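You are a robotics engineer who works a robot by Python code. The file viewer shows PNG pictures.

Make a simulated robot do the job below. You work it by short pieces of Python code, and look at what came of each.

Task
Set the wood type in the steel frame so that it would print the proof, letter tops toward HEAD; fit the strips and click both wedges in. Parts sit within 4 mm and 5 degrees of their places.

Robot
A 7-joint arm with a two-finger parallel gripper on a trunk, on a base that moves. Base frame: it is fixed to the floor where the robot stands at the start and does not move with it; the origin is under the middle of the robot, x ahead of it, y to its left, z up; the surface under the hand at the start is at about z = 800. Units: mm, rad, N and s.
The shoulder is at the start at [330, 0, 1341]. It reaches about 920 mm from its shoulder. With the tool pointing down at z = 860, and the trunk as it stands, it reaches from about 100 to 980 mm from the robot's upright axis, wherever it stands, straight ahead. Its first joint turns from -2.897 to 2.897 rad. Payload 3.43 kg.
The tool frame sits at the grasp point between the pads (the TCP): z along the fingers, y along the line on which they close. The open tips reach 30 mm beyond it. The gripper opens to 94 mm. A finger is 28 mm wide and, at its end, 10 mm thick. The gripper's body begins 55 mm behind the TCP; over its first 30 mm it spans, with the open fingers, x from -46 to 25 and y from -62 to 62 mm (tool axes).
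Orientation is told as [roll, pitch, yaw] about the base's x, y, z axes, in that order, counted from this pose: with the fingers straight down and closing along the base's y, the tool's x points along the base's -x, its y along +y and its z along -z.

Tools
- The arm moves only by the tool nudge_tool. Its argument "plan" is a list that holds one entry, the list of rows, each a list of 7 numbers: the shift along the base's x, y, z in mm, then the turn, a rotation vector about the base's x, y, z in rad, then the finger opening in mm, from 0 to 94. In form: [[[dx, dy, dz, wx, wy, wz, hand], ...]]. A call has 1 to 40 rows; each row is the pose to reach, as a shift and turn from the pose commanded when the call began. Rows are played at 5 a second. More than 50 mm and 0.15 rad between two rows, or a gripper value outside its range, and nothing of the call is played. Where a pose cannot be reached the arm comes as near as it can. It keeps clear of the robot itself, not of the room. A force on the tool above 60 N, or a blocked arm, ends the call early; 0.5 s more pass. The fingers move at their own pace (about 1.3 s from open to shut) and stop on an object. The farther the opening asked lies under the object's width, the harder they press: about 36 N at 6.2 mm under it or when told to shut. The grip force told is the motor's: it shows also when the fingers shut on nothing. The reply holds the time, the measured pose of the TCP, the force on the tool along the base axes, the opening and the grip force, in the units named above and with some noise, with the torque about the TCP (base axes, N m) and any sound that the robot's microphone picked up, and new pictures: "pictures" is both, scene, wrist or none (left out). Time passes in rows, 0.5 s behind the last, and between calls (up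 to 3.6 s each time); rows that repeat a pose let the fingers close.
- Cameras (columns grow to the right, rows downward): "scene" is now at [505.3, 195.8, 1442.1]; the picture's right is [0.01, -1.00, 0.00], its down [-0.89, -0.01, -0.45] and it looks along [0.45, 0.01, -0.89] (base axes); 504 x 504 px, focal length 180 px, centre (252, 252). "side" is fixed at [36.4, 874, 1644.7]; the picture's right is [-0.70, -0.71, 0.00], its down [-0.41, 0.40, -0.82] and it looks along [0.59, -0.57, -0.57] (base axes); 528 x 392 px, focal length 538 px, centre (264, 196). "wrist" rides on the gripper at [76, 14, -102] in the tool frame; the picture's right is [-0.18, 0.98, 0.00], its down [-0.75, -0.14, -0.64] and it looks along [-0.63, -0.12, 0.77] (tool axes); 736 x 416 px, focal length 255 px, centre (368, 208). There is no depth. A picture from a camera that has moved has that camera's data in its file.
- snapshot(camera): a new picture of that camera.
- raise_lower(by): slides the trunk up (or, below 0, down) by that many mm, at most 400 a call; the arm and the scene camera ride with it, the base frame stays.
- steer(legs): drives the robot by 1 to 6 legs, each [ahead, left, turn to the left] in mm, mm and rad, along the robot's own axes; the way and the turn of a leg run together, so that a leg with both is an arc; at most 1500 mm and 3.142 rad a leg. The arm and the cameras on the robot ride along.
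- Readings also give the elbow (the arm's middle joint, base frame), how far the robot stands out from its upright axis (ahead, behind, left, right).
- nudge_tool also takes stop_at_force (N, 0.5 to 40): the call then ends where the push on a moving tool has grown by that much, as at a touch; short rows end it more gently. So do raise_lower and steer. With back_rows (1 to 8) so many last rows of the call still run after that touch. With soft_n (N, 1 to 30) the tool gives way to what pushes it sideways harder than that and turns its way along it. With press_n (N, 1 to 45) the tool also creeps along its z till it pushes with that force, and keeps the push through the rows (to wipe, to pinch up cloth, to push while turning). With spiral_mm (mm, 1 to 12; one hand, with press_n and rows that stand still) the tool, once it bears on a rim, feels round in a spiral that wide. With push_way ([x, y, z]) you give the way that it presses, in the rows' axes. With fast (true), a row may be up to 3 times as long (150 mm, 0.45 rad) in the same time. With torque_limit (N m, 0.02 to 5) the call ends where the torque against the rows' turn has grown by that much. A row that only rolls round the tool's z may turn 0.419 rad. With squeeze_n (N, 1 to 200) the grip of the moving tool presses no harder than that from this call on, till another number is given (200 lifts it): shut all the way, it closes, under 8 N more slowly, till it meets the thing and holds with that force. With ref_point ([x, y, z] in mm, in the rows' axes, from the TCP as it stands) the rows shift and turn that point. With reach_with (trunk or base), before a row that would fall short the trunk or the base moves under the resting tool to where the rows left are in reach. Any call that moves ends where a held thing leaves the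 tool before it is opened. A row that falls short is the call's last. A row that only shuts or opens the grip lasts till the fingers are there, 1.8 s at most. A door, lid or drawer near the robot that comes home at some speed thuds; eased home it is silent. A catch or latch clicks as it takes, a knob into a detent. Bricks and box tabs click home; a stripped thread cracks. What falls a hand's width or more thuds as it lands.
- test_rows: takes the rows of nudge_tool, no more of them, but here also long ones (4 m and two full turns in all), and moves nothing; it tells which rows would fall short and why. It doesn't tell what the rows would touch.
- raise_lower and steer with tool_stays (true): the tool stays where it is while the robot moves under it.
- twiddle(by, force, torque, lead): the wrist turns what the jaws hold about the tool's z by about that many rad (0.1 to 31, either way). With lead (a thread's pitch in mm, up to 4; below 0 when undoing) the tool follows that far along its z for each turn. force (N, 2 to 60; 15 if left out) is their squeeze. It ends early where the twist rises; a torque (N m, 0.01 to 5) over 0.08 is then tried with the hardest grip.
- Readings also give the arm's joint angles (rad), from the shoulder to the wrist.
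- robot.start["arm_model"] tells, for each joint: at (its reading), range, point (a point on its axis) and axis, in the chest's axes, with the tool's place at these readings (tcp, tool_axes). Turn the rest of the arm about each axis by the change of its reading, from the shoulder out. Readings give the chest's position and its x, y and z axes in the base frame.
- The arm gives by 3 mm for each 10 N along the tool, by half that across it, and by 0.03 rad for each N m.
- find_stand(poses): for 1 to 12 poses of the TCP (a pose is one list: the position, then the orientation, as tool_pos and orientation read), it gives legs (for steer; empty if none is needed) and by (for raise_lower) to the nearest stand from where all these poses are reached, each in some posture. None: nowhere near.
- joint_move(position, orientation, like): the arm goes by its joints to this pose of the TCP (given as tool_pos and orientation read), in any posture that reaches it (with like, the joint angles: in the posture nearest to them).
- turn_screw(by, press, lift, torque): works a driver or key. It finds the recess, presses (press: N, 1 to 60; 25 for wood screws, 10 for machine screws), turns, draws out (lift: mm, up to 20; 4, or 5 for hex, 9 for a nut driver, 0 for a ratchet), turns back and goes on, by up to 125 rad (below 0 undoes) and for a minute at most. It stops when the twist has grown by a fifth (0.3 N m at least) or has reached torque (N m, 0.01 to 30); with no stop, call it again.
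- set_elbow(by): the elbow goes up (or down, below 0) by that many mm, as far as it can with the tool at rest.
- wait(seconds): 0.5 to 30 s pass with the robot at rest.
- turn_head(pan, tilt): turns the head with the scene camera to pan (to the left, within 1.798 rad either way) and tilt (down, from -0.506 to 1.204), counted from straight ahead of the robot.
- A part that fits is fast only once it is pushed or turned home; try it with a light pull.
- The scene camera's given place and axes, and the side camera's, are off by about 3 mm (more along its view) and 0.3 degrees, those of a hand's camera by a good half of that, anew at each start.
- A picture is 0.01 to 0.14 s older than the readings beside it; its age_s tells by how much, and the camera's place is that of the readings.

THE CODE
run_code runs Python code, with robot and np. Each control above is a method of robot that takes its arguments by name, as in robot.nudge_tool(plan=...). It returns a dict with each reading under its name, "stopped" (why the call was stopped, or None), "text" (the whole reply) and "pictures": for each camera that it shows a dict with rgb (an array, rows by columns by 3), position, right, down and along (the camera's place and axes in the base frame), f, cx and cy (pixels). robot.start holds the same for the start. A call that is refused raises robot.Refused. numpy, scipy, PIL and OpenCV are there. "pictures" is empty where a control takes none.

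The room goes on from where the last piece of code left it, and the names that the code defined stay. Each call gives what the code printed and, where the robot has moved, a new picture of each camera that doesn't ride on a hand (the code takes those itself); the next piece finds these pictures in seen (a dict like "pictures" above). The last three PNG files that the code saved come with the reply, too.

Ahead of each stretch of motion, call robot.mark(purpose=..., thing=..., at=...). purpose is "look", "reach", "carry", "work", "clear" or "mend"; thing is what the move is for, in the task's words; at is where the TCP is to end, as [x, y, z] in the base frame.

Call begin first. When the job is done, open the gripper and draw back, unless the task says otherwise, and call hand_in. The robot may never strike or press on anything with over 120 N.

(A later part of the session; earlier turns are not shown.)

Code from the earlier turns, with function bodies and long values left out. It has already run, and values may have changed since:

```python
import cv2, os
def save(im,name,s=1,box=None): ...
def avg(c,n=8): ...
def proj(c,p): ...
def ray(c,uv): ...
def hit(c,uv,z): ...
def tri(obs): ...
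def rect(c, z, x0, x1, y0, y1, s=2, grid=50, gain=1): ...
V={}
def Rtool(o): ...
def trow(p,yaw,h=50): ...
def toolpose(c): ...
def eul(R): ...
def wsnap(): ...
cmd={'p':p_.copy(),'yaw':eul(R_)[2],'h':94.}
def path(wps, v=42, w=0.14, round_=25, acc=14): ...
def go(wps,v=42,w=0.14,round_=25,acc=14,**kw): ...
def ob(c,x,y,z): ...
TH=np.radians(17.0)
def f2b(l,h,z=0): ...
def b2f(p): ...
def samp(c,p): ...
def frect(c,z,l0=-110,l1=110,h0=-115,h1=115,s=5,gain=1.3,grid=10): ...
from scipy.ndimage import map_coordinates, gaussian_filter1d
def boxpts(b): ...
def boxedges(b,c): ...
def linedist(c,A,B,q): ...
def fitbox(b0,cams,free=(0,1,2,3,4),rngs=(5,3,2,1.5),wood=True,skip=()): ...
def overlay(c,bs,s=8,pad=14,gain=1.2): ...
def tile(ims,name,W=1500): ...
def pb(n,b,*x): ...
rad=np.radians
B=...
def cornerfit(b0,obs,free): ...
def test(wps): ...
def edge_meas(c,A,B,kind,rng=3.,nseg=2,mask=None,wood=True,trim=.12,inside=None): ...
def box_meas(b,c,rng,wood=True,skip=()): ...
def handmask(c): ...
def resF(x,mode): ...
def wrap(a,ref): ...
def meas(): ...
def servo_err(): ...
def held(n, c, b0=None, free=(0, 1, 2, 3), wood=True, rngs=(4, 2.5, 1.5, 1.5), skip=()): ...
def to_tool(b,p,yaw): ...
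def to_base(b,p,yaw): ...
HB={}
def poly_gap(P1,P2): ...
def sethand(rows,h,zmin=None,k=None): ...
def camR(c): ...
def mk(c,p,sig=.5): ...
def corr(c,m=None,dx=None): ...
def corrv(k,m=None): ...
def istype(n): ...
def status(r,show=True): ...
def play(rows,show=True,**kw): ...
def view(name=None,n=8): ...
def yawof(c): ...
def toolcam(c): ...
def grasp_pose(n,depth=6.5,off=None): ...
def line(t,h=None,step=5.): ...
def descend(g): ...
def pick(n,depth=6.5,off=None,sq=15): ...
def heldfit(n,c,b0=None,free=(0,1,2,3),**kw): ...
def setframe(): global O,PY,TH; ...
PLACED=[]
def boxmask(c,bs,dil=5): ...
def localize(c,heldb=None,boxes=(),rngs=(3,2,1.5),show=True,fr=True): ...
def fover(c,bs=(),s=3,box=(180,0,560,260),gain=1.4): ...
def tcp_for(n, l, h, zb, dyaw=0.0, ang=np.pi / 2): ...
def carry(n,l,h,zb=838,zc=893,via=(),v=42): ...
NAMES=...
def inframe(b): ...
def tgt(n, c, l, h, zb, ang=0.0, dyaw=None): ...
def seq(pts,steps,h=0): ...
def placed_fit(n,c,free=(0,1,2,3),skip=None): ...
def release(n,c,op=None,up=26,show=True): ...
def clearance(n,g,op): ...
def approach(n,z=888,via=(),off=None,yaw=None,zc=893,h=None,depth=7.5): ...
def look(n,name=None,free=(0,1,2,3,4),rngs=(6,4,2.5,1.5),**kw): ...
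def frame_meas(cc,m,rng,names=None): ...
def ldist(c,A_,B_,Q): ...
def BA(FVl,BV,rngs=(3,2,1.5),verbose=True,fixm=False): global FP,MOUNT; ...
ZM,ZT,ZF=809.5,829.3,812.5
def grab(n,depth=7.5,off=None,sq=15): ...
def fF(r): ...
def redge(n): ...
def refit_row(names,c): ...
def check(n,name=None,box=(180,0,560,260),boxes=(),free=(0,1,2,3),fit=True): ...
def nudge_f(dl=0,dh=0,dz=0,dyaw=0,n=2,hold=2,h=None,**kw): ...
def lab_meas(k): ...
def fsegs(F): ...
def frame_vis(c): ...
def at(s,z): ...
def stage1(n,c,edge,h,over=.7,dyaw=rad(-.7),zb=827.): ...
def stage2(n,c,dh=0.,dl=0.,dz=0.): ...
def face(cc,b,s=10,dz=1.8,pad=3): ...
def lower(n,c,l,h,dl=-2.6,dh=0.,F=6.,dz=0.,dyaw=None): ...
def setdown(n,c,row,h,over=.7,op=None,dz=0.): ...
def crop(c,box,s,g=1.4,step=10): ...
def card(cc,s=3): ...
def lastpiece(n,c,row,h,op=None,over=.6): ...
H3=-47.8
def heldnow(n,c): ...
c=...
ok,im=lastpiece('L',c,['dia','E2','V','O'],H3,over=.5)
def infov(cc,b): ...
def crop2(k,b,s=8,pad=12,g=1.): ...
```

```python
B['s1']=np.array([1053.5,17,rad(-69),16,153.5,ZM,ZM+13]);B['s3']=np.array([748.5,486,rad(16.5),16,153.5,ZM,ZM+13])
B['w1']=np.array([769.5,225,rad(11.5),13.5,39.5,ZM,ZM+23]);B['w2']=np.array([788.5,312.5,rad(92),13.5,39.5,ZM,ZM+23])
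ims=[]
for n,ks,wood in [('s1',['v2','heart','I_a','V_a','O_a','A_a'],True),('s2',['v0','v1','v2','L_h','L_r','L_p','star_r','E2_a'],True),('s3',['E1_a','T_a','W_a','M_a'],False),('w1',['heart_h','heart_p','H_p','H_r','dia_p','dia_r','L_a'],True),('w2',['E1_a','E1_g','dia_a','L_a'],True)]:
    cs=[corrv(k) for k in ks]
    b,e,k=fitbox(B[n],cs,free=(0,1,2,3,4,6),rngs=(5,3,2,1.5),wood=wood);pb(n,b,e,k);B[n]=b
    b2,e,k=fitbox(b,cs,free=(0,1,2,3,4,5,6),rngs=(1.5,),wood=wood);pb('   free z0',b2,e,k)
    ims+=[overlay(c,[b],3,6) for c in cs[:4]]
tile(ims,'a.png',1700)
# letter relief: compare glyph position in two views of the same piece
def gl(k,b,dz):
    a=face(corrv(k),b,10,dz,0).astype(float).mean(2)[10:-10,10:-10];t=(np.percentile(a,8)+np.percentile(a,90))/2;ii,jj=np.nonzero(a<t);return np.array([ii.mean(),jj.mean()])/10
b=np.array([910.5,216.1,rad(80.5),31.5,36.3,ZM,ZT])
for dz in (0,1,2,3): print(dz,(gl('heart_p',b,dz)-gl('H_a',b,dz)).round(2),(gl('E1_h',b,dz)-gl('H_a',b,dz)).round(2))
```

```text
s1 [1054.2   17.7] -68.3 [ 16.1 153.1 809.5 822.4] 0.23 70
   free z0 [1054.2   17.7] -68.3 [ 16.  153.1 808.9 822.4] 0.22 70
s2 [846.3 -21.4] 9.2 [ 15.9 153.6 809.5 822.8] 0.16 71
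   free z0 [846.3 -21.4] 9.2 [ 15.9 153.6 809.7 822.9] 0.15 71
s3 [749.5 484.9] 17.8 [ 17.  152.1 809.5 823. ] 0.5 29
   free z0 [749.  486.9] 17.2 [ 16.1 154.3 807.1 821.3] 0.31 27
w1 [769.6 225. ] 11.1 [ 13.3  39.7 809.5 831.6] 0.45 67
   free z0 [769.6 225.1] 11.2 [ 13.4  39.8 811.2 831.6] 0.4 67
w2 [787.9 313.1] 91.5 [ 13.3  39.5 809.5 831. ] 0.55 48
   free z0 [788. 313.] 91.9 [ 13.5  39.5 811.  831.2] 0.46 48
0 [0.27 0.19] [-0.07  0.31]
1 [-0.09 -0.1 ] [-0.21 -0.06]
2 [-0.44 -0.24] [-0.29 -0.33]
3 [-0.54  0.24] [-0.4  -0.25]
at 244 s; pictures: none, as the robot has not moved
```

```python
for n in ['s1','s2','s3']: B[n][3:7]=[16,153.3,ZM,ZM+13]
B['s3'][:3]=[749.3,485.5,rad(17.3)]
for n in ['w1','w2']: B[n][3:7]=[13.3,39.5,ZM,ZM+22]
def long_grasp(n,depth,off,ref=None):
    b=B[n];ref=cmd['yaw'] if ref is None else ref
    yaw=ref+((b[2]-ref+np.pi/2)%np.pi-np.pi/2)
    return np.array([b[0]-off*np.cos(yaw),b[1]-off*np.sin(yaw),b[6]-depth+30,yaw])
def approach2(n,g,h,z=888,zc=893,via=()):
    robot.mark(purpose="reach",thing=NAMES[n],at=[float(x) for x in g[:3]])
    p=cmd['p'];d=g[:2]-p[:2];f=min(.3,25/np.linalg.norm(d));y=cmd['yaw']
    wp=[(p[0]+d[0]*f,p[1]+d[1]*f,zc,y+(g[3]-y)*f,h)]+[(*q,h) for q in via]+[(g[0]-d[0]*f,g[1]-d[1]*f,zc,g[3]-(g[3]-y)*f,h),(g[0],g[1],z,g[3],h)]
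    rows=path(wp,round_=20);rows[:,4]=h;return play(rows)
d=toolcam(V['L_r'])
for off in (6,8,10,12): print(off,'strip end',proj(d,[[-76.65+off,8,-25.5],[-76.65+off,-8,-25.5]]).round(1).tolist(),'wall',proj(d,[[-77.6+off,8,-42],[-77.6+off,-8,-42]]).round(1).tolist())
SOFF=10
g=long_grasp('s2',4.5,SOFF);print(g,np.degrees(g[3]))
r=approach2('s2',g,28)
c=view('s2_a');cc=corr(c);b,e,k=fitbox(B['s2'],[cc],free=(0,1,2),rngs=(4,2.5,1.5));pb('s2',b,e,k);print((b-B['s2'])[:3].round(3));B['s2']=b
tile([overlay(cc,[b],4,30)],'a.png')
```

```text
6 strip end [[358.3, 13.1], [319.3, 22.4]] wall [[359.0, 8.4], [324.0, 16.8]]
8 strip end [[359.4, 19.3], [320.8, 28.4]] wall [[359.9, 14.0], [325.3, 22.3]]
10 strip end [[360.4, 25.4], [322.3, 34.2]] wall [[360.8, 19.5], [326.6, 27.5]]
12 strip end [[361.4, 31.3], [323.7, 39.9]] wall [[361.7, 24.9], [327.8, 32.7]]
[836.42551852 -23.01771473 848.           0.16097832] 9.22337813828035
t 246.8 stop None | cmd [836.4 -23.  888. ] 9.2 err [-0.6  0.8  0.2] [-0.17  0.23 -0.11] | F [-0.4, -0.4, -0.6]  T [0.0, -0.02, 0.0] open 28.6 grip 0.0 | j7 -1.1 elb [ 676.  267. 1062.]
s2 [847.5 -21.9] 9.1 [ 16.  153.3 809.5 822.5] 0.02 6
[ 1.208 -0.529 -0.003]
at 247 s; pictures: scene, side, a.png
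```

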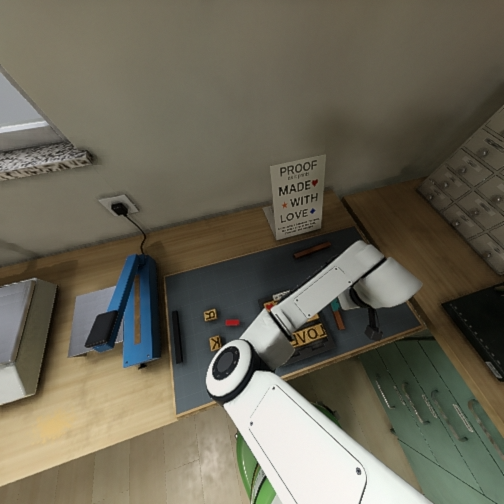

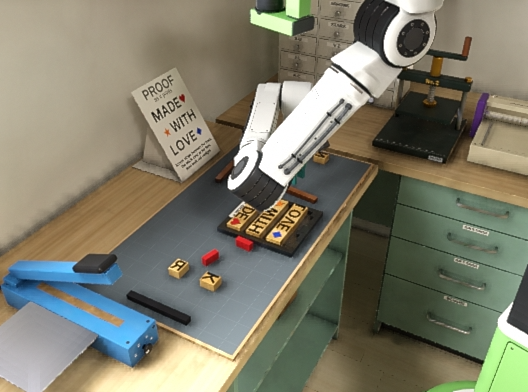

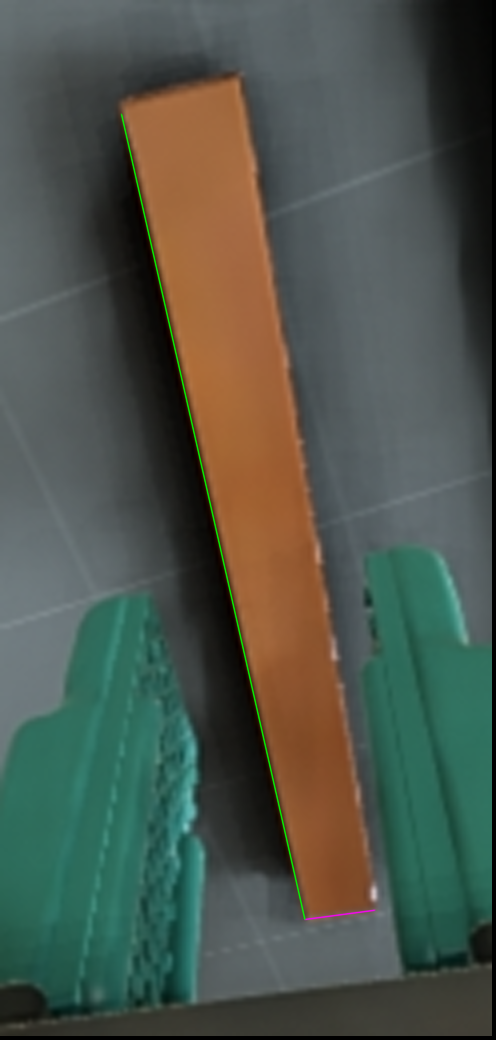

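```python
_be0=boxedges
def boxedges(b,c):
    E=_be0(b,c)
    if b[4]>100 or b[3]<14 and b[4]>38:
        P_=boxpts(b);cen=P_.mean(0)
        for i in range(4):
            j=(i+1)%4;m=(P_[i]+P_[j])/2;n=m-cen;n[2]=0;n/=np.linalg.norm(n);v=c['position']-m;v=n@v/np.linalg.norm(v)
            if .02<=v<=.16: E.append((i+4,j+4,'sil'))
    return E
b,e,k=fitbox(B['s2'],[cc],free=(0,1,2,3,4),rngs=(4,2.5,1.5));pb('s2',b,e,k)
b[3:5]=[16,153.3];b,e,k=fitbox(b,[cc],free=(0,1,2),rngs=(2.5,1.5));pb('s2',b,e,k);B['s2']=b
SOFF=8
def to_tool_long(b,p,yaw):
    t=to_tool(b,p,yaw);t[2]=(t[2]+np.pi/2)%np.pi-np.pi/2;return t
def grab_long(n,depth,off,sq=20,wood=True,rng=(14,17.5)):
    g=long_grasp(n,depth,off);r=descend(g)
    if r['stopped'] or abs(r['wrist_force'][2])>3: print('TOUCH');return None
    r=play([[*g,0]],squeeze_n=sq)
    c=view(n+'_g');d=toolcam(c);b,e,k=fitbox(to_tool_long(B[n],cmd['p'],cmd['yaw']),[d],free=(0,1,2),rngs=(4,2.5,1.5),wood=wood);pb('held',b,e,k);HB[n]=b
    return overlay(d,[b],4,30) if rng[0]<r['opening']<rng[1] else None
im=grab_long('s2',4.5,SOFF)
if im is not None: tile([im],'b.png')
```

```text
s2 [847.1 -21.9] 9.1 [ 16.2 154.  809.5 822.5] 0.03 13
s2 [846.8 -21.9] 9.1 [ 16.  153.3 809.5 822.5] 0.18 13
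t 248.8 stop None | cmd [838.9 -23.2 848. ] 9.1 err [-0.9  1.  -0.6] [-0.06  0.23 -0.03] | F [0.2, 0.1, 0.1]  T [-0.04, 0.0, 0.02] open 28.6 grip 0.0 | j7 -1.061 elb [ 670.  265. 1057.]
t 250.2 stop None | cmd [838.9 -23.2 848. ] 9.1 err [-1.3  1.1 -0.2] [-0.06  0.23 -0.03] | F [0.7, -0.3, 1.1] [0.15, -0.08, 0.37] T [-0.03, -0.03, -0.03] open 15.3 grip 17.5 | j7 -1.063 elb [ 670.  265. 1057.]
held [ 7.7 -0.2] 0.0 [ 16.  153.3 -38.5 -25.5] 0.05 9
at 250 s; pictures: scene, side, b.png
```

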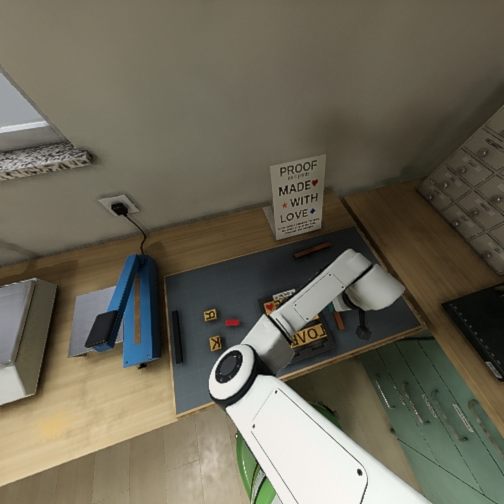

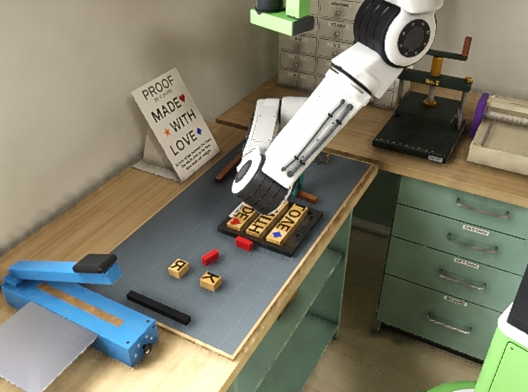

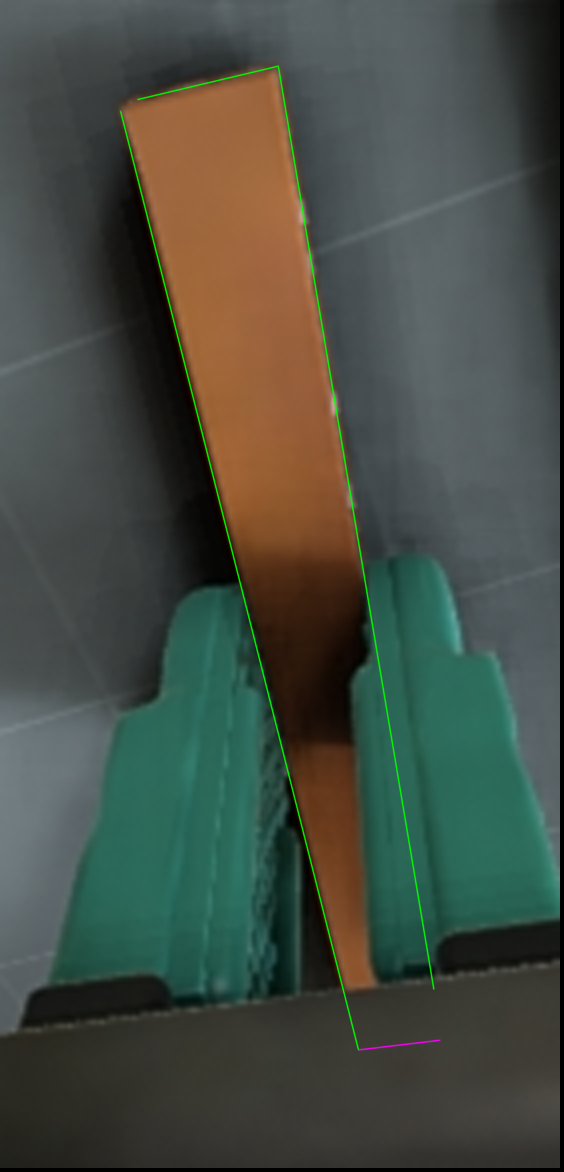

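```python
HS1,HS2=34.85,-20.05
for n in ['s1','s2','s3']: B[n][4]=153.6
HB['s2'][4]=153.6;HB['s2'][0]+=.15
def sframe(n,c):
    b=heldnow(n,c);l,h=b2f(b[:2]);a=np.degrees((b[2]-TH)%np.pi-np.pi/2)
    print('  %s in frame l %.2f h %.2f ang %.2f  z %.1f | left end %.2f right end %.2f'%(n,l,h,a,b[5],l+b[4]/2,l-b[4]/2));return l,h,a
r=carry('s2',0,HS1,zb=838.5,zc=888,v=36)
c=view('s2_h');localize(c,'s2');sframe('s2',c)
d=toolcam(c);b,e,k=fitbox(HB['s2'],[d],free=(0,1,2),rngs=(2,1.5),wood=False);pb('held',b,e,k)
tile([fover(c,[heldnow('s2',c)],s=4,box=(240,0,500,250))],'a.png')
tile([frect(corr(c),832.3,-30,95,0,75,10,1.3,5)],'b.png')
```

```text
t 253.4 stop None | cmd [822.5 131.9 877. ] -73.1 err [ 0.3 -1.4 -0.3] [ 0.   -0.17  0.29] | F [-0.5, -0.7, 0.2]  T [0.02, 0.01, -0.04] open 15.3 grip 17.5 | j7 0.365 elb [ 664.  387. 1220.]
loc dx [ 0.35  0.02 -0.07] [-0.03 -0.01  0.  ] rms 0.14 32 0 | in frame l,h [-0.08  0.34] yaw err 0.18
  s2 in frame l -0.08 h 35.21 ang 0.20  z 838.4 | left end 76.72 right end -76.88
held [ 7.5 -0.1] -0.1 [ 16.  153.6 -38.5 -25.5] 0.12 9
at 253 s; pictures: scene, side, a.png, b.png
```

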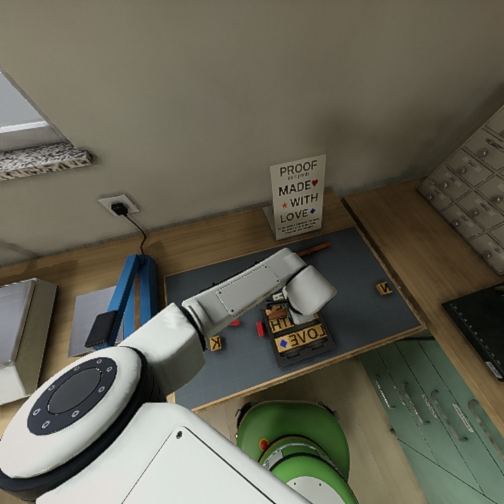

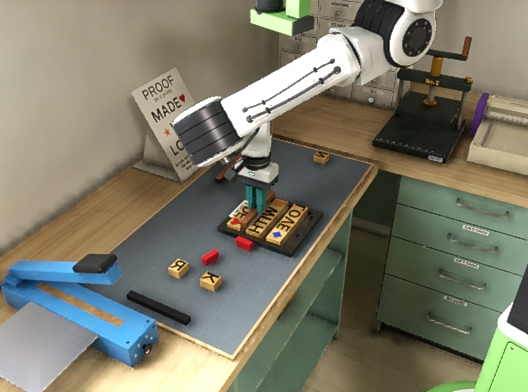

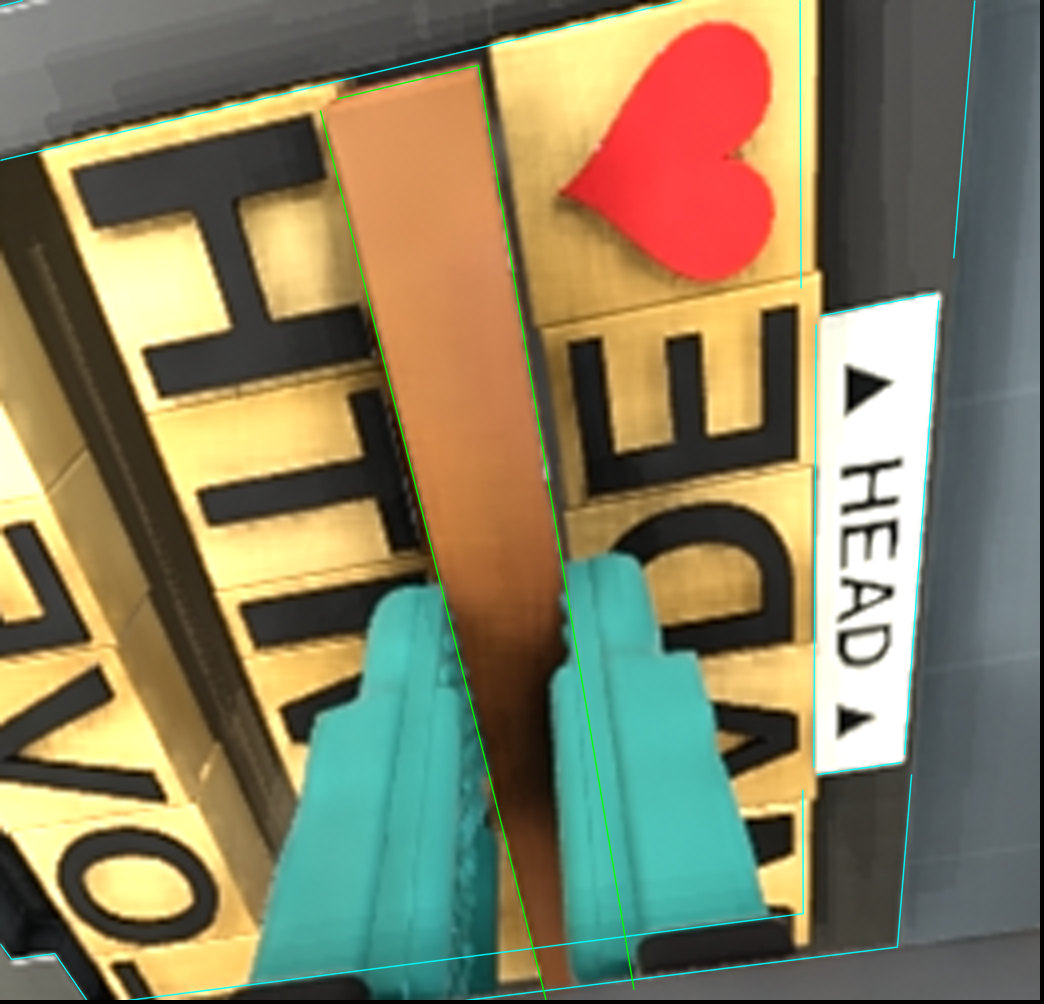

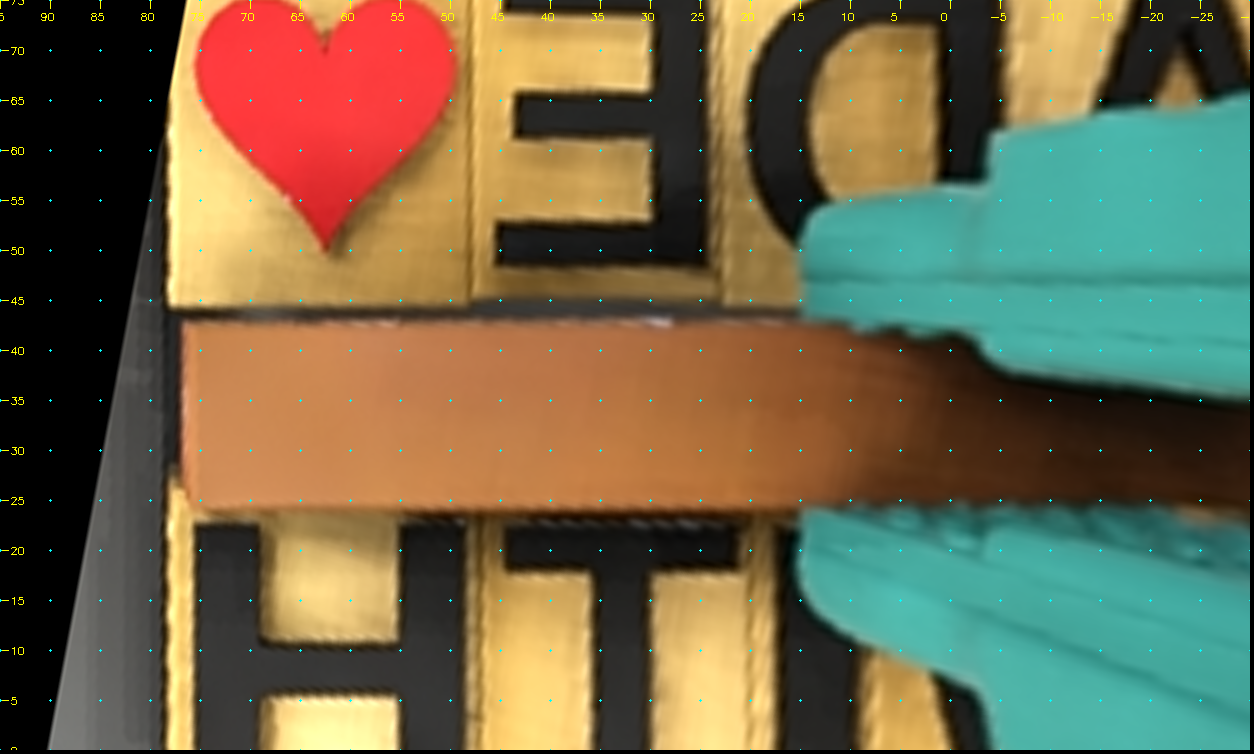

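```python
HB['s2']=b
def strip_down(n,c,l,h,ang=0.,ztcp=864.7):
    l0,h0,a0=sframe(n,c);a=np.r_[cmd['p'],cmd['yaw']];t=a.copy();t[:2]+=(f2b(l-l0,h-h0)-f2b(0,0))[:2];t[3]+=rad(ang-a0)
    t1=t.copy();t1[2]=a[2]-3;t[2]=ztcp
    rows=seq([t1,t],[3.1,3.]);r=play(rows+[rows[-1]],stop_at_force=3.5);fF(r);return r
r=strip_down('s2',c,0,34.85,.15)
c=view('s2_p');localize(c,'s2');sframe('s2',c)
tile([frect(corr(c),832.3,-30,95,0,75,10,1.3,5)],'c.png')
```

```text
s2 in frame l 0.33 h 35.30 ang 0.10  z 838.4 | left end 77.13 right end -76.47
t 255.4 stop None | cmd [822.1 131.5 864.7] -73.0 err [-1.1  0.4 -0.5] [-0.06 -0.11 -0.17] | F [-1.1, 0.9, 0.6]  T [0.0, 0.01, 0.02] open 15.2 grip 21.6 | j7 0.368 elb [ 666.  386. 1218.]
  force l,h,z [ 1.2 -0.8  0.6]
loc dx [0.16 0.85 0.45] [-0.02 -0.    0.  ] rms 0.16 29 0 | in frame l,h [0.77 0.41] yaw err -0.29
  s2 in frame l 0.85 h 34.86 ang -0.32  z 826.7 | left end 77.65 right end -75.95
at 255 s; pictures: scene, side, c.png
```

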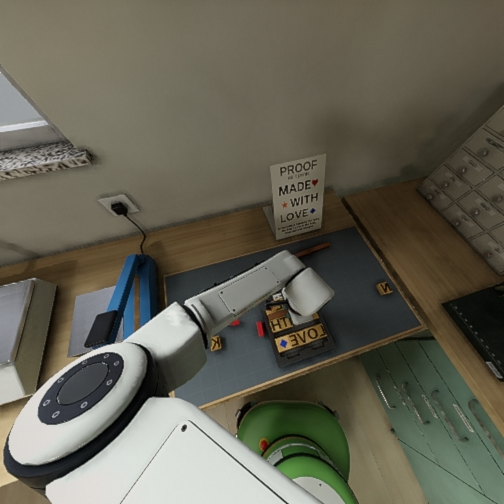

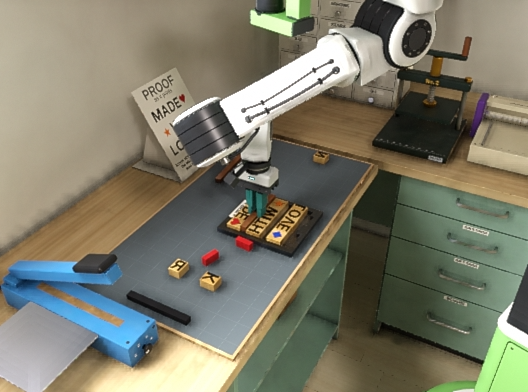

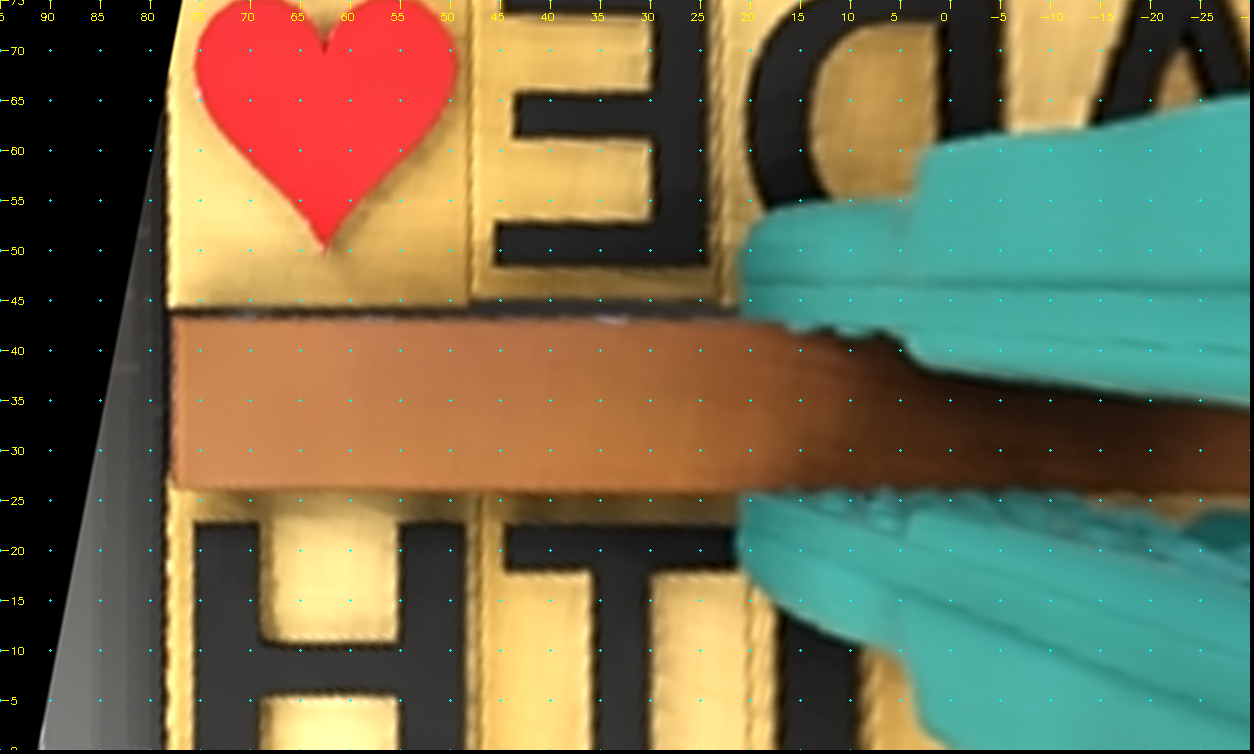

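```python
r=nudge_f(-.7,0,0,n=1,hold=1)
c=view('s2_p2');localize(c,'s2');l,h,a=sframe('s2',c)
def endgap(c,hc,zs=839.,ht=(62,8)):
    cc=corr(c);ls=np.arange(70,84,.1);out=[]
    for hh,z,key in [(hc,zs,'strip')]+[(x,832.3,'type') for x in ht]:
        L,H_=np.meshgrid(ls,hh+(np.linspace(-5,5,21) if key=='strip' else np.linspace(-14,14,21)))
        v=samp(cc,f2b(L,H_,z)).mean(0);u=v[:,0];d=-gaussian_filter1d(u,2,order=1);out.append(round(float(ls[np.argmax(d)]),2))
    print('  left ends: strip, types',out);return out
endgap(V['s2_h'],35,851.4);endgap(V['s2_p'],35);endgap(c,35)
```

```text
t 256.0 stop None | cmd [822.3 130.8 864.7] -73.0 err [-1.2  0.7 -0.5] [ 0.    0.   -0.17] | F [0.1, 1.9, 0.9]  T [0.03, -0.01, 0.0] open 15.2 grip 21.6 | j7 0.365 elb [ 666.  384. 1219.]
  force l,h,z [1.8 0.6 0.9]
loc dx [0.05 1.14 0.46] [-0.02 -0.   -0.  ] rms 0.17 29 0 | in frame l,h [1.07 0.38] yaw err -0.3
  s2 in frame l 0.45 h 34.84 ang -0.33  z 826.7 | left end 77.25 right end -76.35
  left ends: strip, types [77.7, 78.1, 78.2]
  left ends: strip, types [78.1, 78.1, 78.3]
  left ends: strip, types [77.8, 78.1, 78.2]
at 256 s; pictures: scene, side
```

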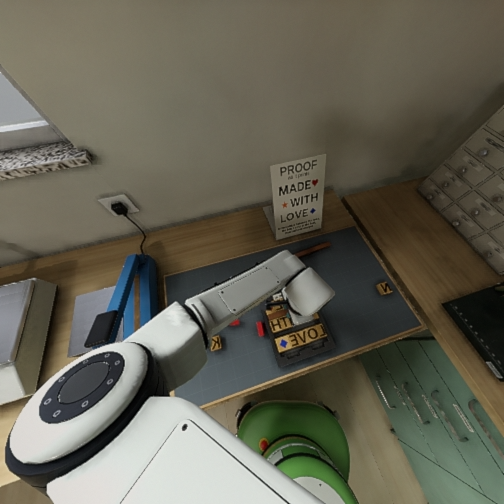

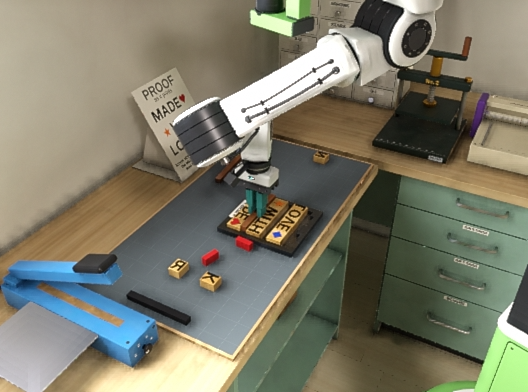

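```python
r=nudge_f(-.1,0,1.1,n=1,hold=2)
c=view('s2_p3');localize(c,'s2');l,h,a=sframe('s2',c);eg=endgap(c,35)
```

```text
t 256.6 stop None | cmd [822.4 130.7 865.8] -73.0 err [ 0.1 -1.9 -0.9] [-0.06 -0.11 -0.28] | F [0.2, -0.1, -0.8] [-0.03, 0.05, -0.05] T [0.02, -0.02, 0.03] open 15.2 grip 21.2 | j7 0.365 elb [ 666.  384. 1219.]
  force l,h,z [ 0.1 -0.  -0. ]
loc dx [0.11 0.1  0.03] [-0.01 -0.    0.  ] rms 0.12 30 0 | in frame l,h [0.07 0.14] yaw err -0.33
  s2 in frame l -0.65 h 34.59 ang -0.35  z 827.3 | left end 76.15 right end -77.45
  left ends: strip, types [76.5, 78.1, 78.2]
at 257 s; pictures: scene, side
```

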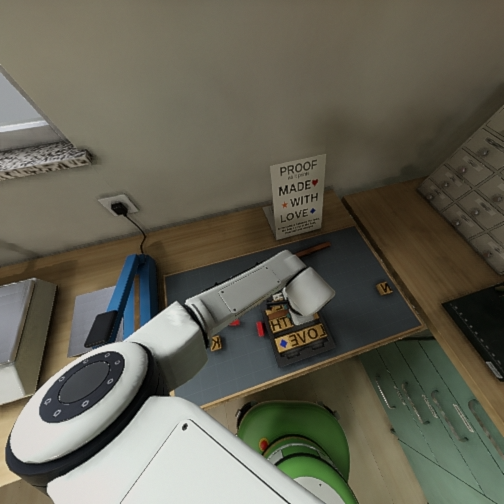

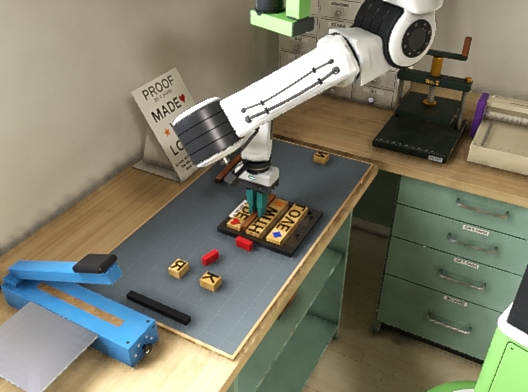

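```python
r=nudge_f(.8,.2,0,dyaw=rad(.2),n=1,hold=1)
c=view('s2_p4');localize(c,'s2');l,h,a=sframe('s2',c);eg=endgap(c,35)
def drop(n,op=24,up=24):
    p=cmd['p'];y=cmd['yaw']
    robot.mark(purpose="clear",thing=NAMES[n],at=[float(p[0]),float(p[1]),float(p[2]+up)])
    r=play([[*p,y,op]]+[[p[0],p[1],p[2]+up*f,y,op] for f in (.15,.5,.85,1)])
    c=view(n+'_r');localize(c);return c
gap=np.mean(eg[1:])-eg[0]
if .45<gap<1.25:
    c=drop('s2');tile([fover(c,[],s=4,box=(240,0,500,250))],'a.png');tile([crop(avg('side',6),(210,180,330,265),8,1.3)],'b.png')
```

```text
t 257.1 stop None | cmd [822.3 131.5 865.8] -72.8 err [ 0.3 -0.1 -0.1] [-0.06 -0.06  0.03] | F [-1.0, 0.6, 0.8]  T [0.03, -0.02, -0.01] open 15.2 grip 21.4 | j7 0.361 elb [ 668.  385. 1217.]
  force l,h,z [ 0.9 -0.8  0.8]
loc dx [ 0.25  0.53 -0.41] [-0.03 -0.01 -0.03] rms 0.16 29 0 | in frame l,h [0.43 0.39] yaw err -0.01
  s2 in frame l 0.51 h 35.11 ang 0.16  z 826.9 | left end 77.31 right end -76.29
  left ends: strip, types [77.7, 78.1, 78.2]
t 258.9 stop None | cmd [822.3 131.5 889.8] -72.8 err [ 0.8 -0.4  0.3] [-0.06 -0.06  0.15] | F [-0.6, -0.2, 0.4]  T [0.0, 0.0, 0.02] open 23.8 grip 0.0 | j7 0.349 elb [ 667.  391. 1233.]
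loc dx [-0.16  0.94  0.61] [-0.02 -0.01 -0.01] rms 0.18 36 0 | in frame l,h [0.95 0.12] yaw err 0.04
at 259 s; pictures: scene, side, a.png, b.png
```

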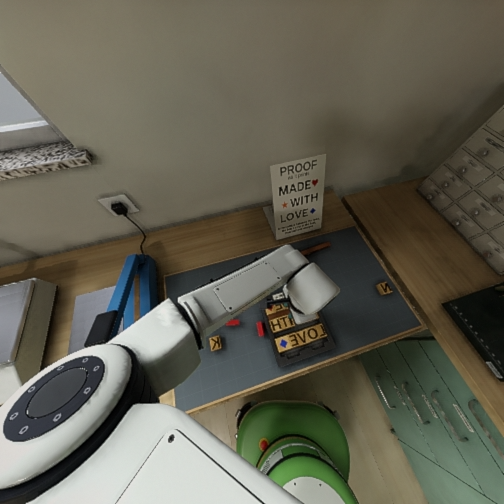

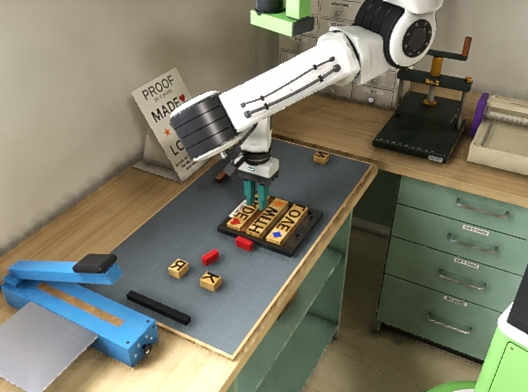

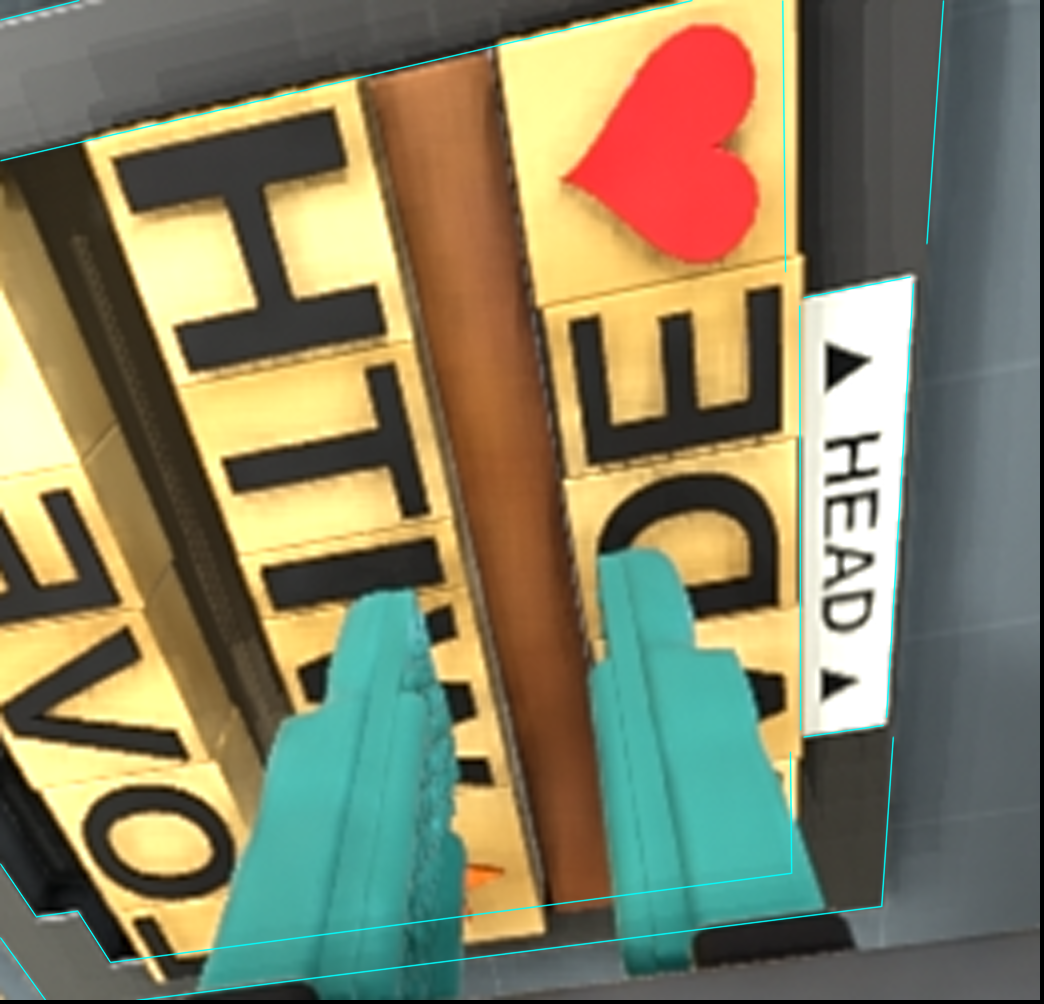

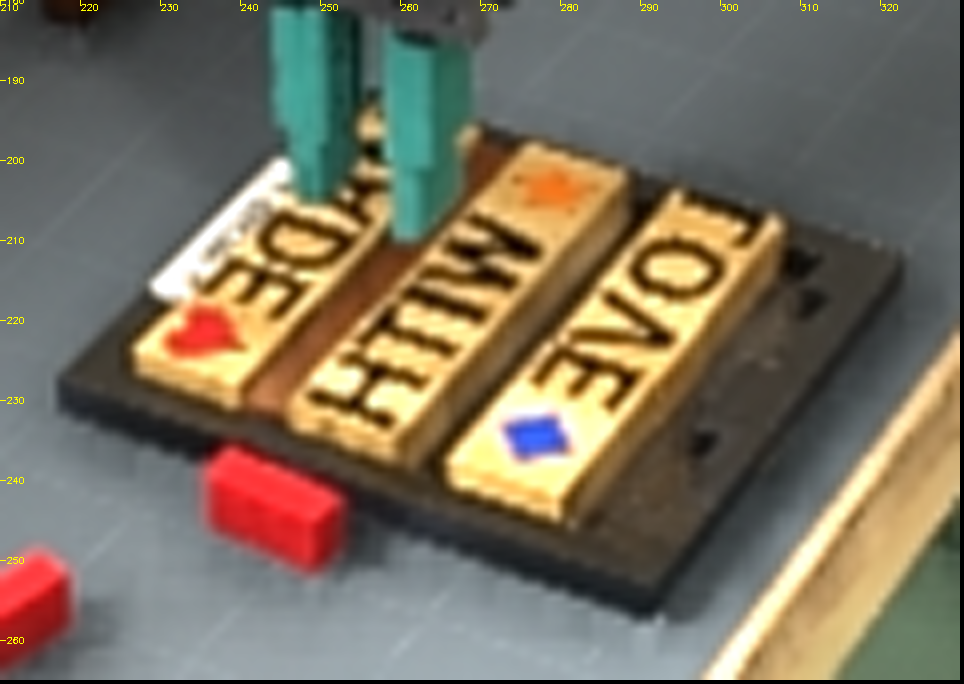

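```python
B['s2']=np.array([*f2b(.3,35.1)[:2],TH+np.pi/2,16,153.6,ZF,ZF+13]);PLACED.append('s2')
g=long_grasp('s1',4.5,SOFF);print(g,np.degrees(g[3]))
r=approach2('s1',g,28)
c=view('s1_a');cc=corr(c);b,e,k=fitbox(B['s1'],[cc],free=(0,1,2,3,4),rngs=(4,2.5,1.5));pb('s1',b,e,k)
b[3:5]=[16,153.6];b,e,k=fitbox(b,[cc],free=(0,1,2),rngs=(2.5,1.5));pb('s1',b,e,k);B['s1']=b
tile([overlay(cc,[b],4,30)],'c.png')
```

```text
[1051.19549949   25.11895243  848.           -1.19209822] -68.30219667306064
t 261.1 stop None | cmd [1051.2   25.1  888. ] -68.3 err [ 1.  -0.6  0.1] [-0.17  0.06 -0.11] | F [0.4, -0.5, -0.4]  T [0.04, 0.01, 0.0] open 28.0 grip 0.1 | j7 0.487 elb [ 836.  246. 1200.]
s1 [1053.1   18.2] -68.4 [ 16.  154.5 809.5 822.5] 0.02 14
s1 [1052.9   18.6] -68.4 [ 16.  153.6 809.5 822.5] 0.17 14
at 261 s; pictures: scene, side, c.png
```

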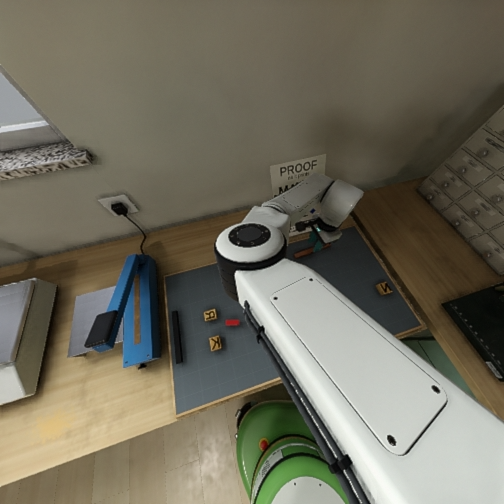

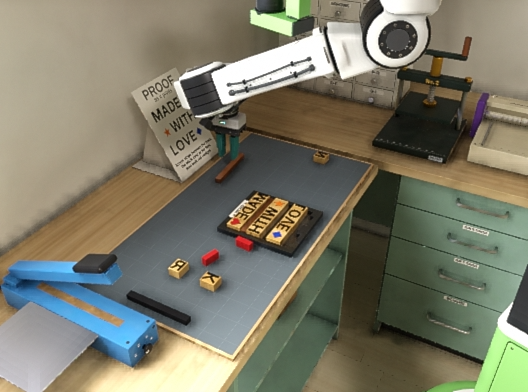

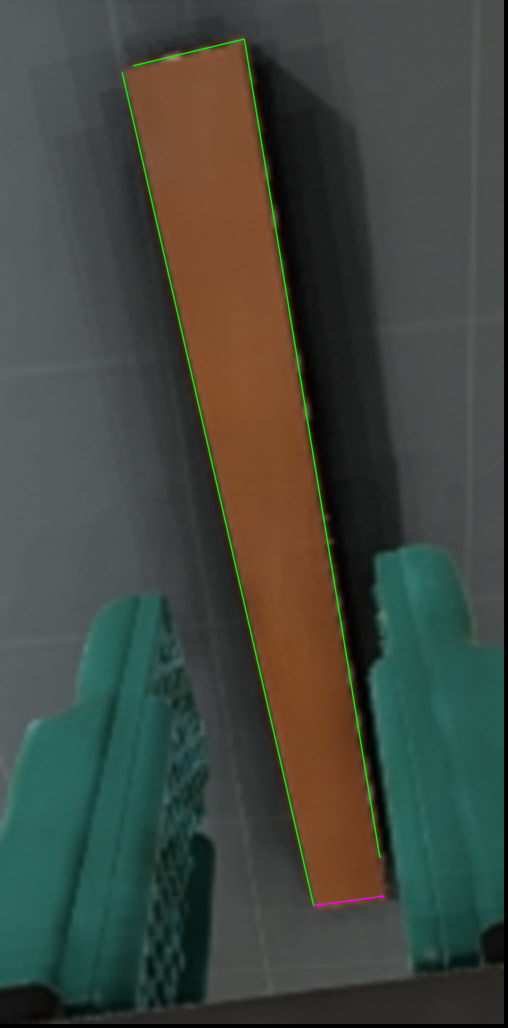

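```python
im=grab_long('s1',4.5,SOFF)
if im is not None:
    r=carry('s1',0,HS2,zb=838.5,zc=888,v=36)
    c=view('s1_h');d=toolcam(c);b,e,k=fitbox(HB['s1'],[d],free=(0,1,2),rngs=(2,1.5),wood=False);pb('held',b,e,k);HB['s1']=b
    localize(c,'s1');sframe('s1',c);endgap(c,HS2,851.4,(8,-47))
    tile([fover(c,[heldnow('s1',c)],s=4,box=(240,0,500,250))],'a.png')
    tile([frect(corr(c),832.3,-30,95,-60,15,10,1.3,5)],'b.png')
```

```text
t 263.2 stop None | cmd [1050.   26.  848.] -68.4 err [0.3 0.1 1.7] [-0.17 -0.06 -0.01] | F [1.1, -0.6, -0.1]  T [-0.01, 0.04, 0.03] open 28.0 grip 0.1 | j7 0.52 elb [ 832.  240. 1181.]
t 264.5 stop None | cmd [1050.   26.  848.] -68.4 err [0.  0.3 1.5] [-0.17 -0.06 -0.01] | F [-0.4, -0.8, 1.7] [0.05, -0.03, 0.29] T [-0.07, 0.06, 0.0] open 15.2 grip 17.7 | j7 0.52 elb [ 832.  240. 1181.]
held [ 8.6 -0.3] 0.1 [ 16.  153.6 -38.5 -25.5] 0.15 10
t 267.2 stop None | cmd [769.9 116.6 877. ] -73.1 err [-1.5 -0.4 -0.6] [0.   0.06 0.12] | F [-0.8, -0.4, -0.2]  T [0.0, 0.03, 0.0] open 15.2 grip 17.7 | j7 0.223 elb [ 650.  393. 1221.]
held [ 8.2 -0.1] -0.2 [ 16.  153.6 -38.5 -25.5] 0.17 9
loc dx [ 0.64 -0.93  0.6 ] [-0.01 -0.01 -0.02] rms 0.2 27 0 | in frame l,h [-1.08  0.34] yaw err 0.18
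  s1 in frame l -0.69 h -19.52 ang -0.06  z 839.1 | left end 76.11 right end -77.49
  left ends: strip, types [76.8, 78.2, 78.2]
at 267 s; pictures: scene, side, a.png, b.png
```

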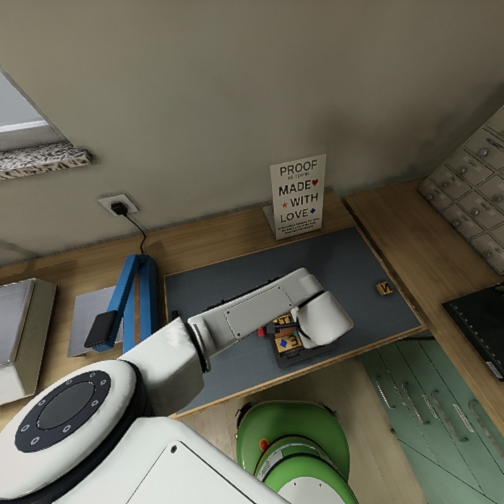

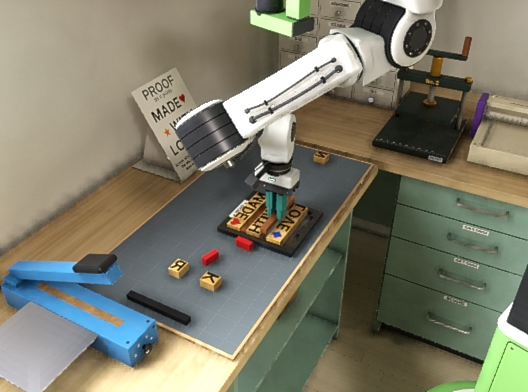

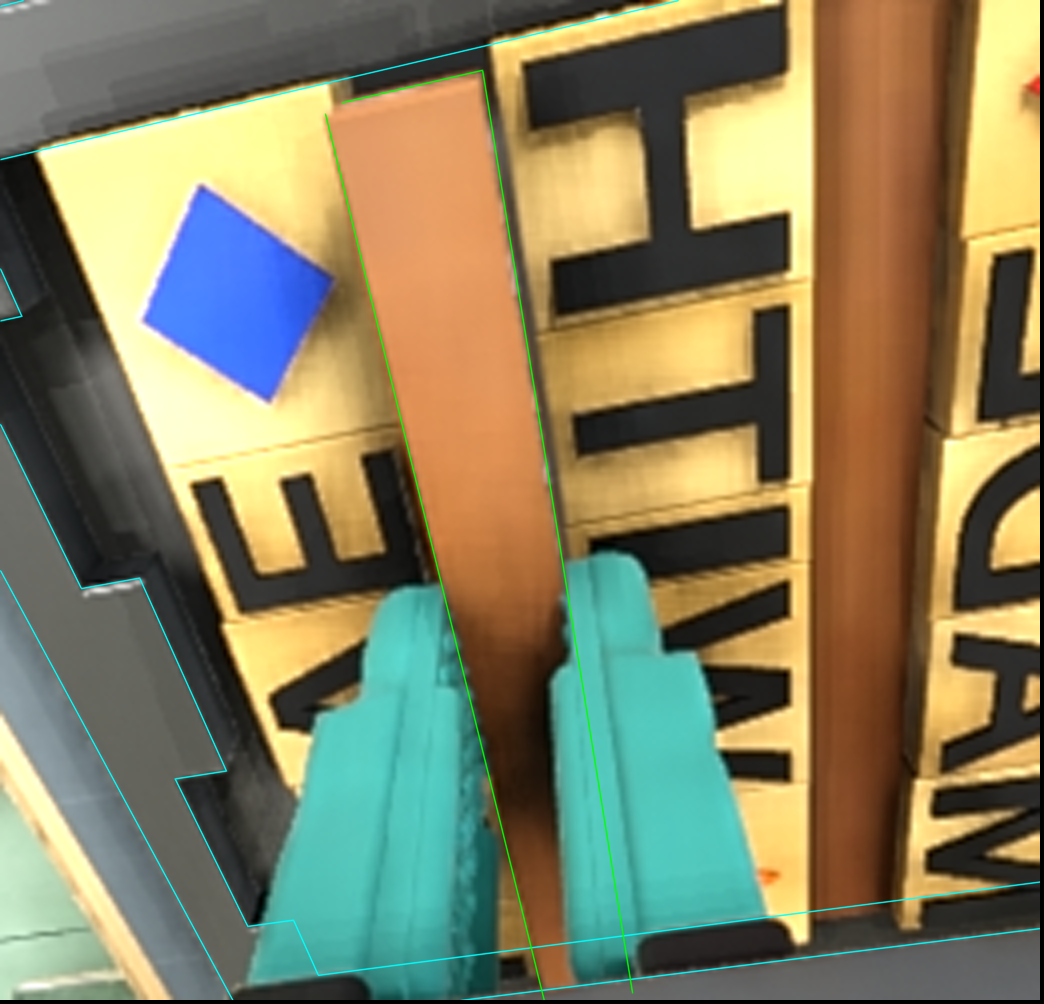

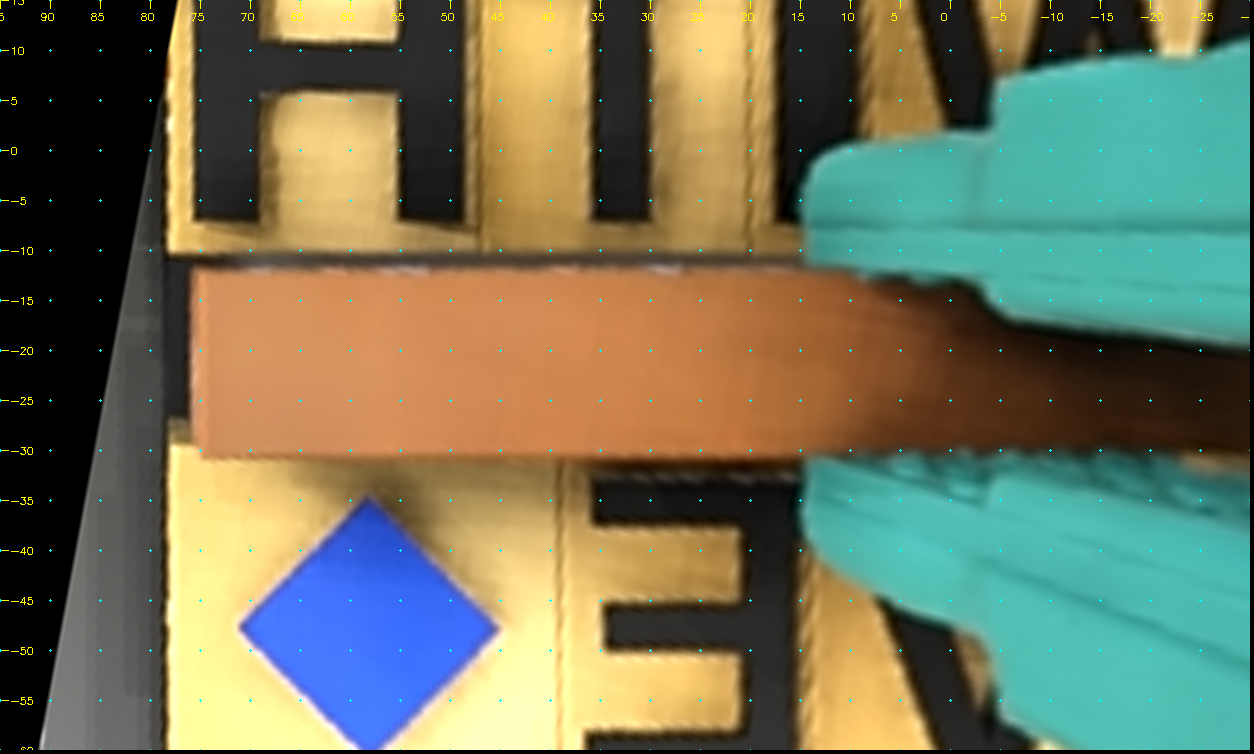

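```python
r=strip_down('s1',c,.2,HS2,.1,ztcp=866.0)
c=view('s1_p');localize(c,'s1');l,h,a=sframe('s1',c);eg=endgap(c,HS2,839.5,(8,-47))
if not r['stopped'] and -.15<l<.65:
    c=drop('s1');tile([fover(c,[],s=4,box=(240,0,500,250))],'a.png');tile([crop(avg('side',6),(210,180,330,265),8,1.3)],'c.png')
```

```text
s1 in frame l -0.69 h -19.52 ang -0.06  z 839.1 | left end 76.11 right end -77.49
t 268.6 stop None | cmd [769.1 117.3 866. ] -72.9 err [0.4 0.4 0.4] [ 0.    0.17 -0.05] | F [-0.1, -0.4, -0.1]  T [-0.01, -0.02, 0.0] open 15.2 grip 17.6 | j7 0.232 elb [ 651.  390. 1216.]
  force l,h,z [-0.4 -0.2 -0.1]
loc dx [0.35 0.41 0.28] [-0.   -0.   -0.01] rms 0.17 26 0 | in frame l,h [0.29 0.45] yaw err -0.02
  s1 in frame l 1.57 h -19.94 ang -0.10  z 827.8 | left end 78.37 right end -75.23
  left ends: strip, types [79.0, 78.3, 78.4]
at 269 s; pictures: scene, side
```

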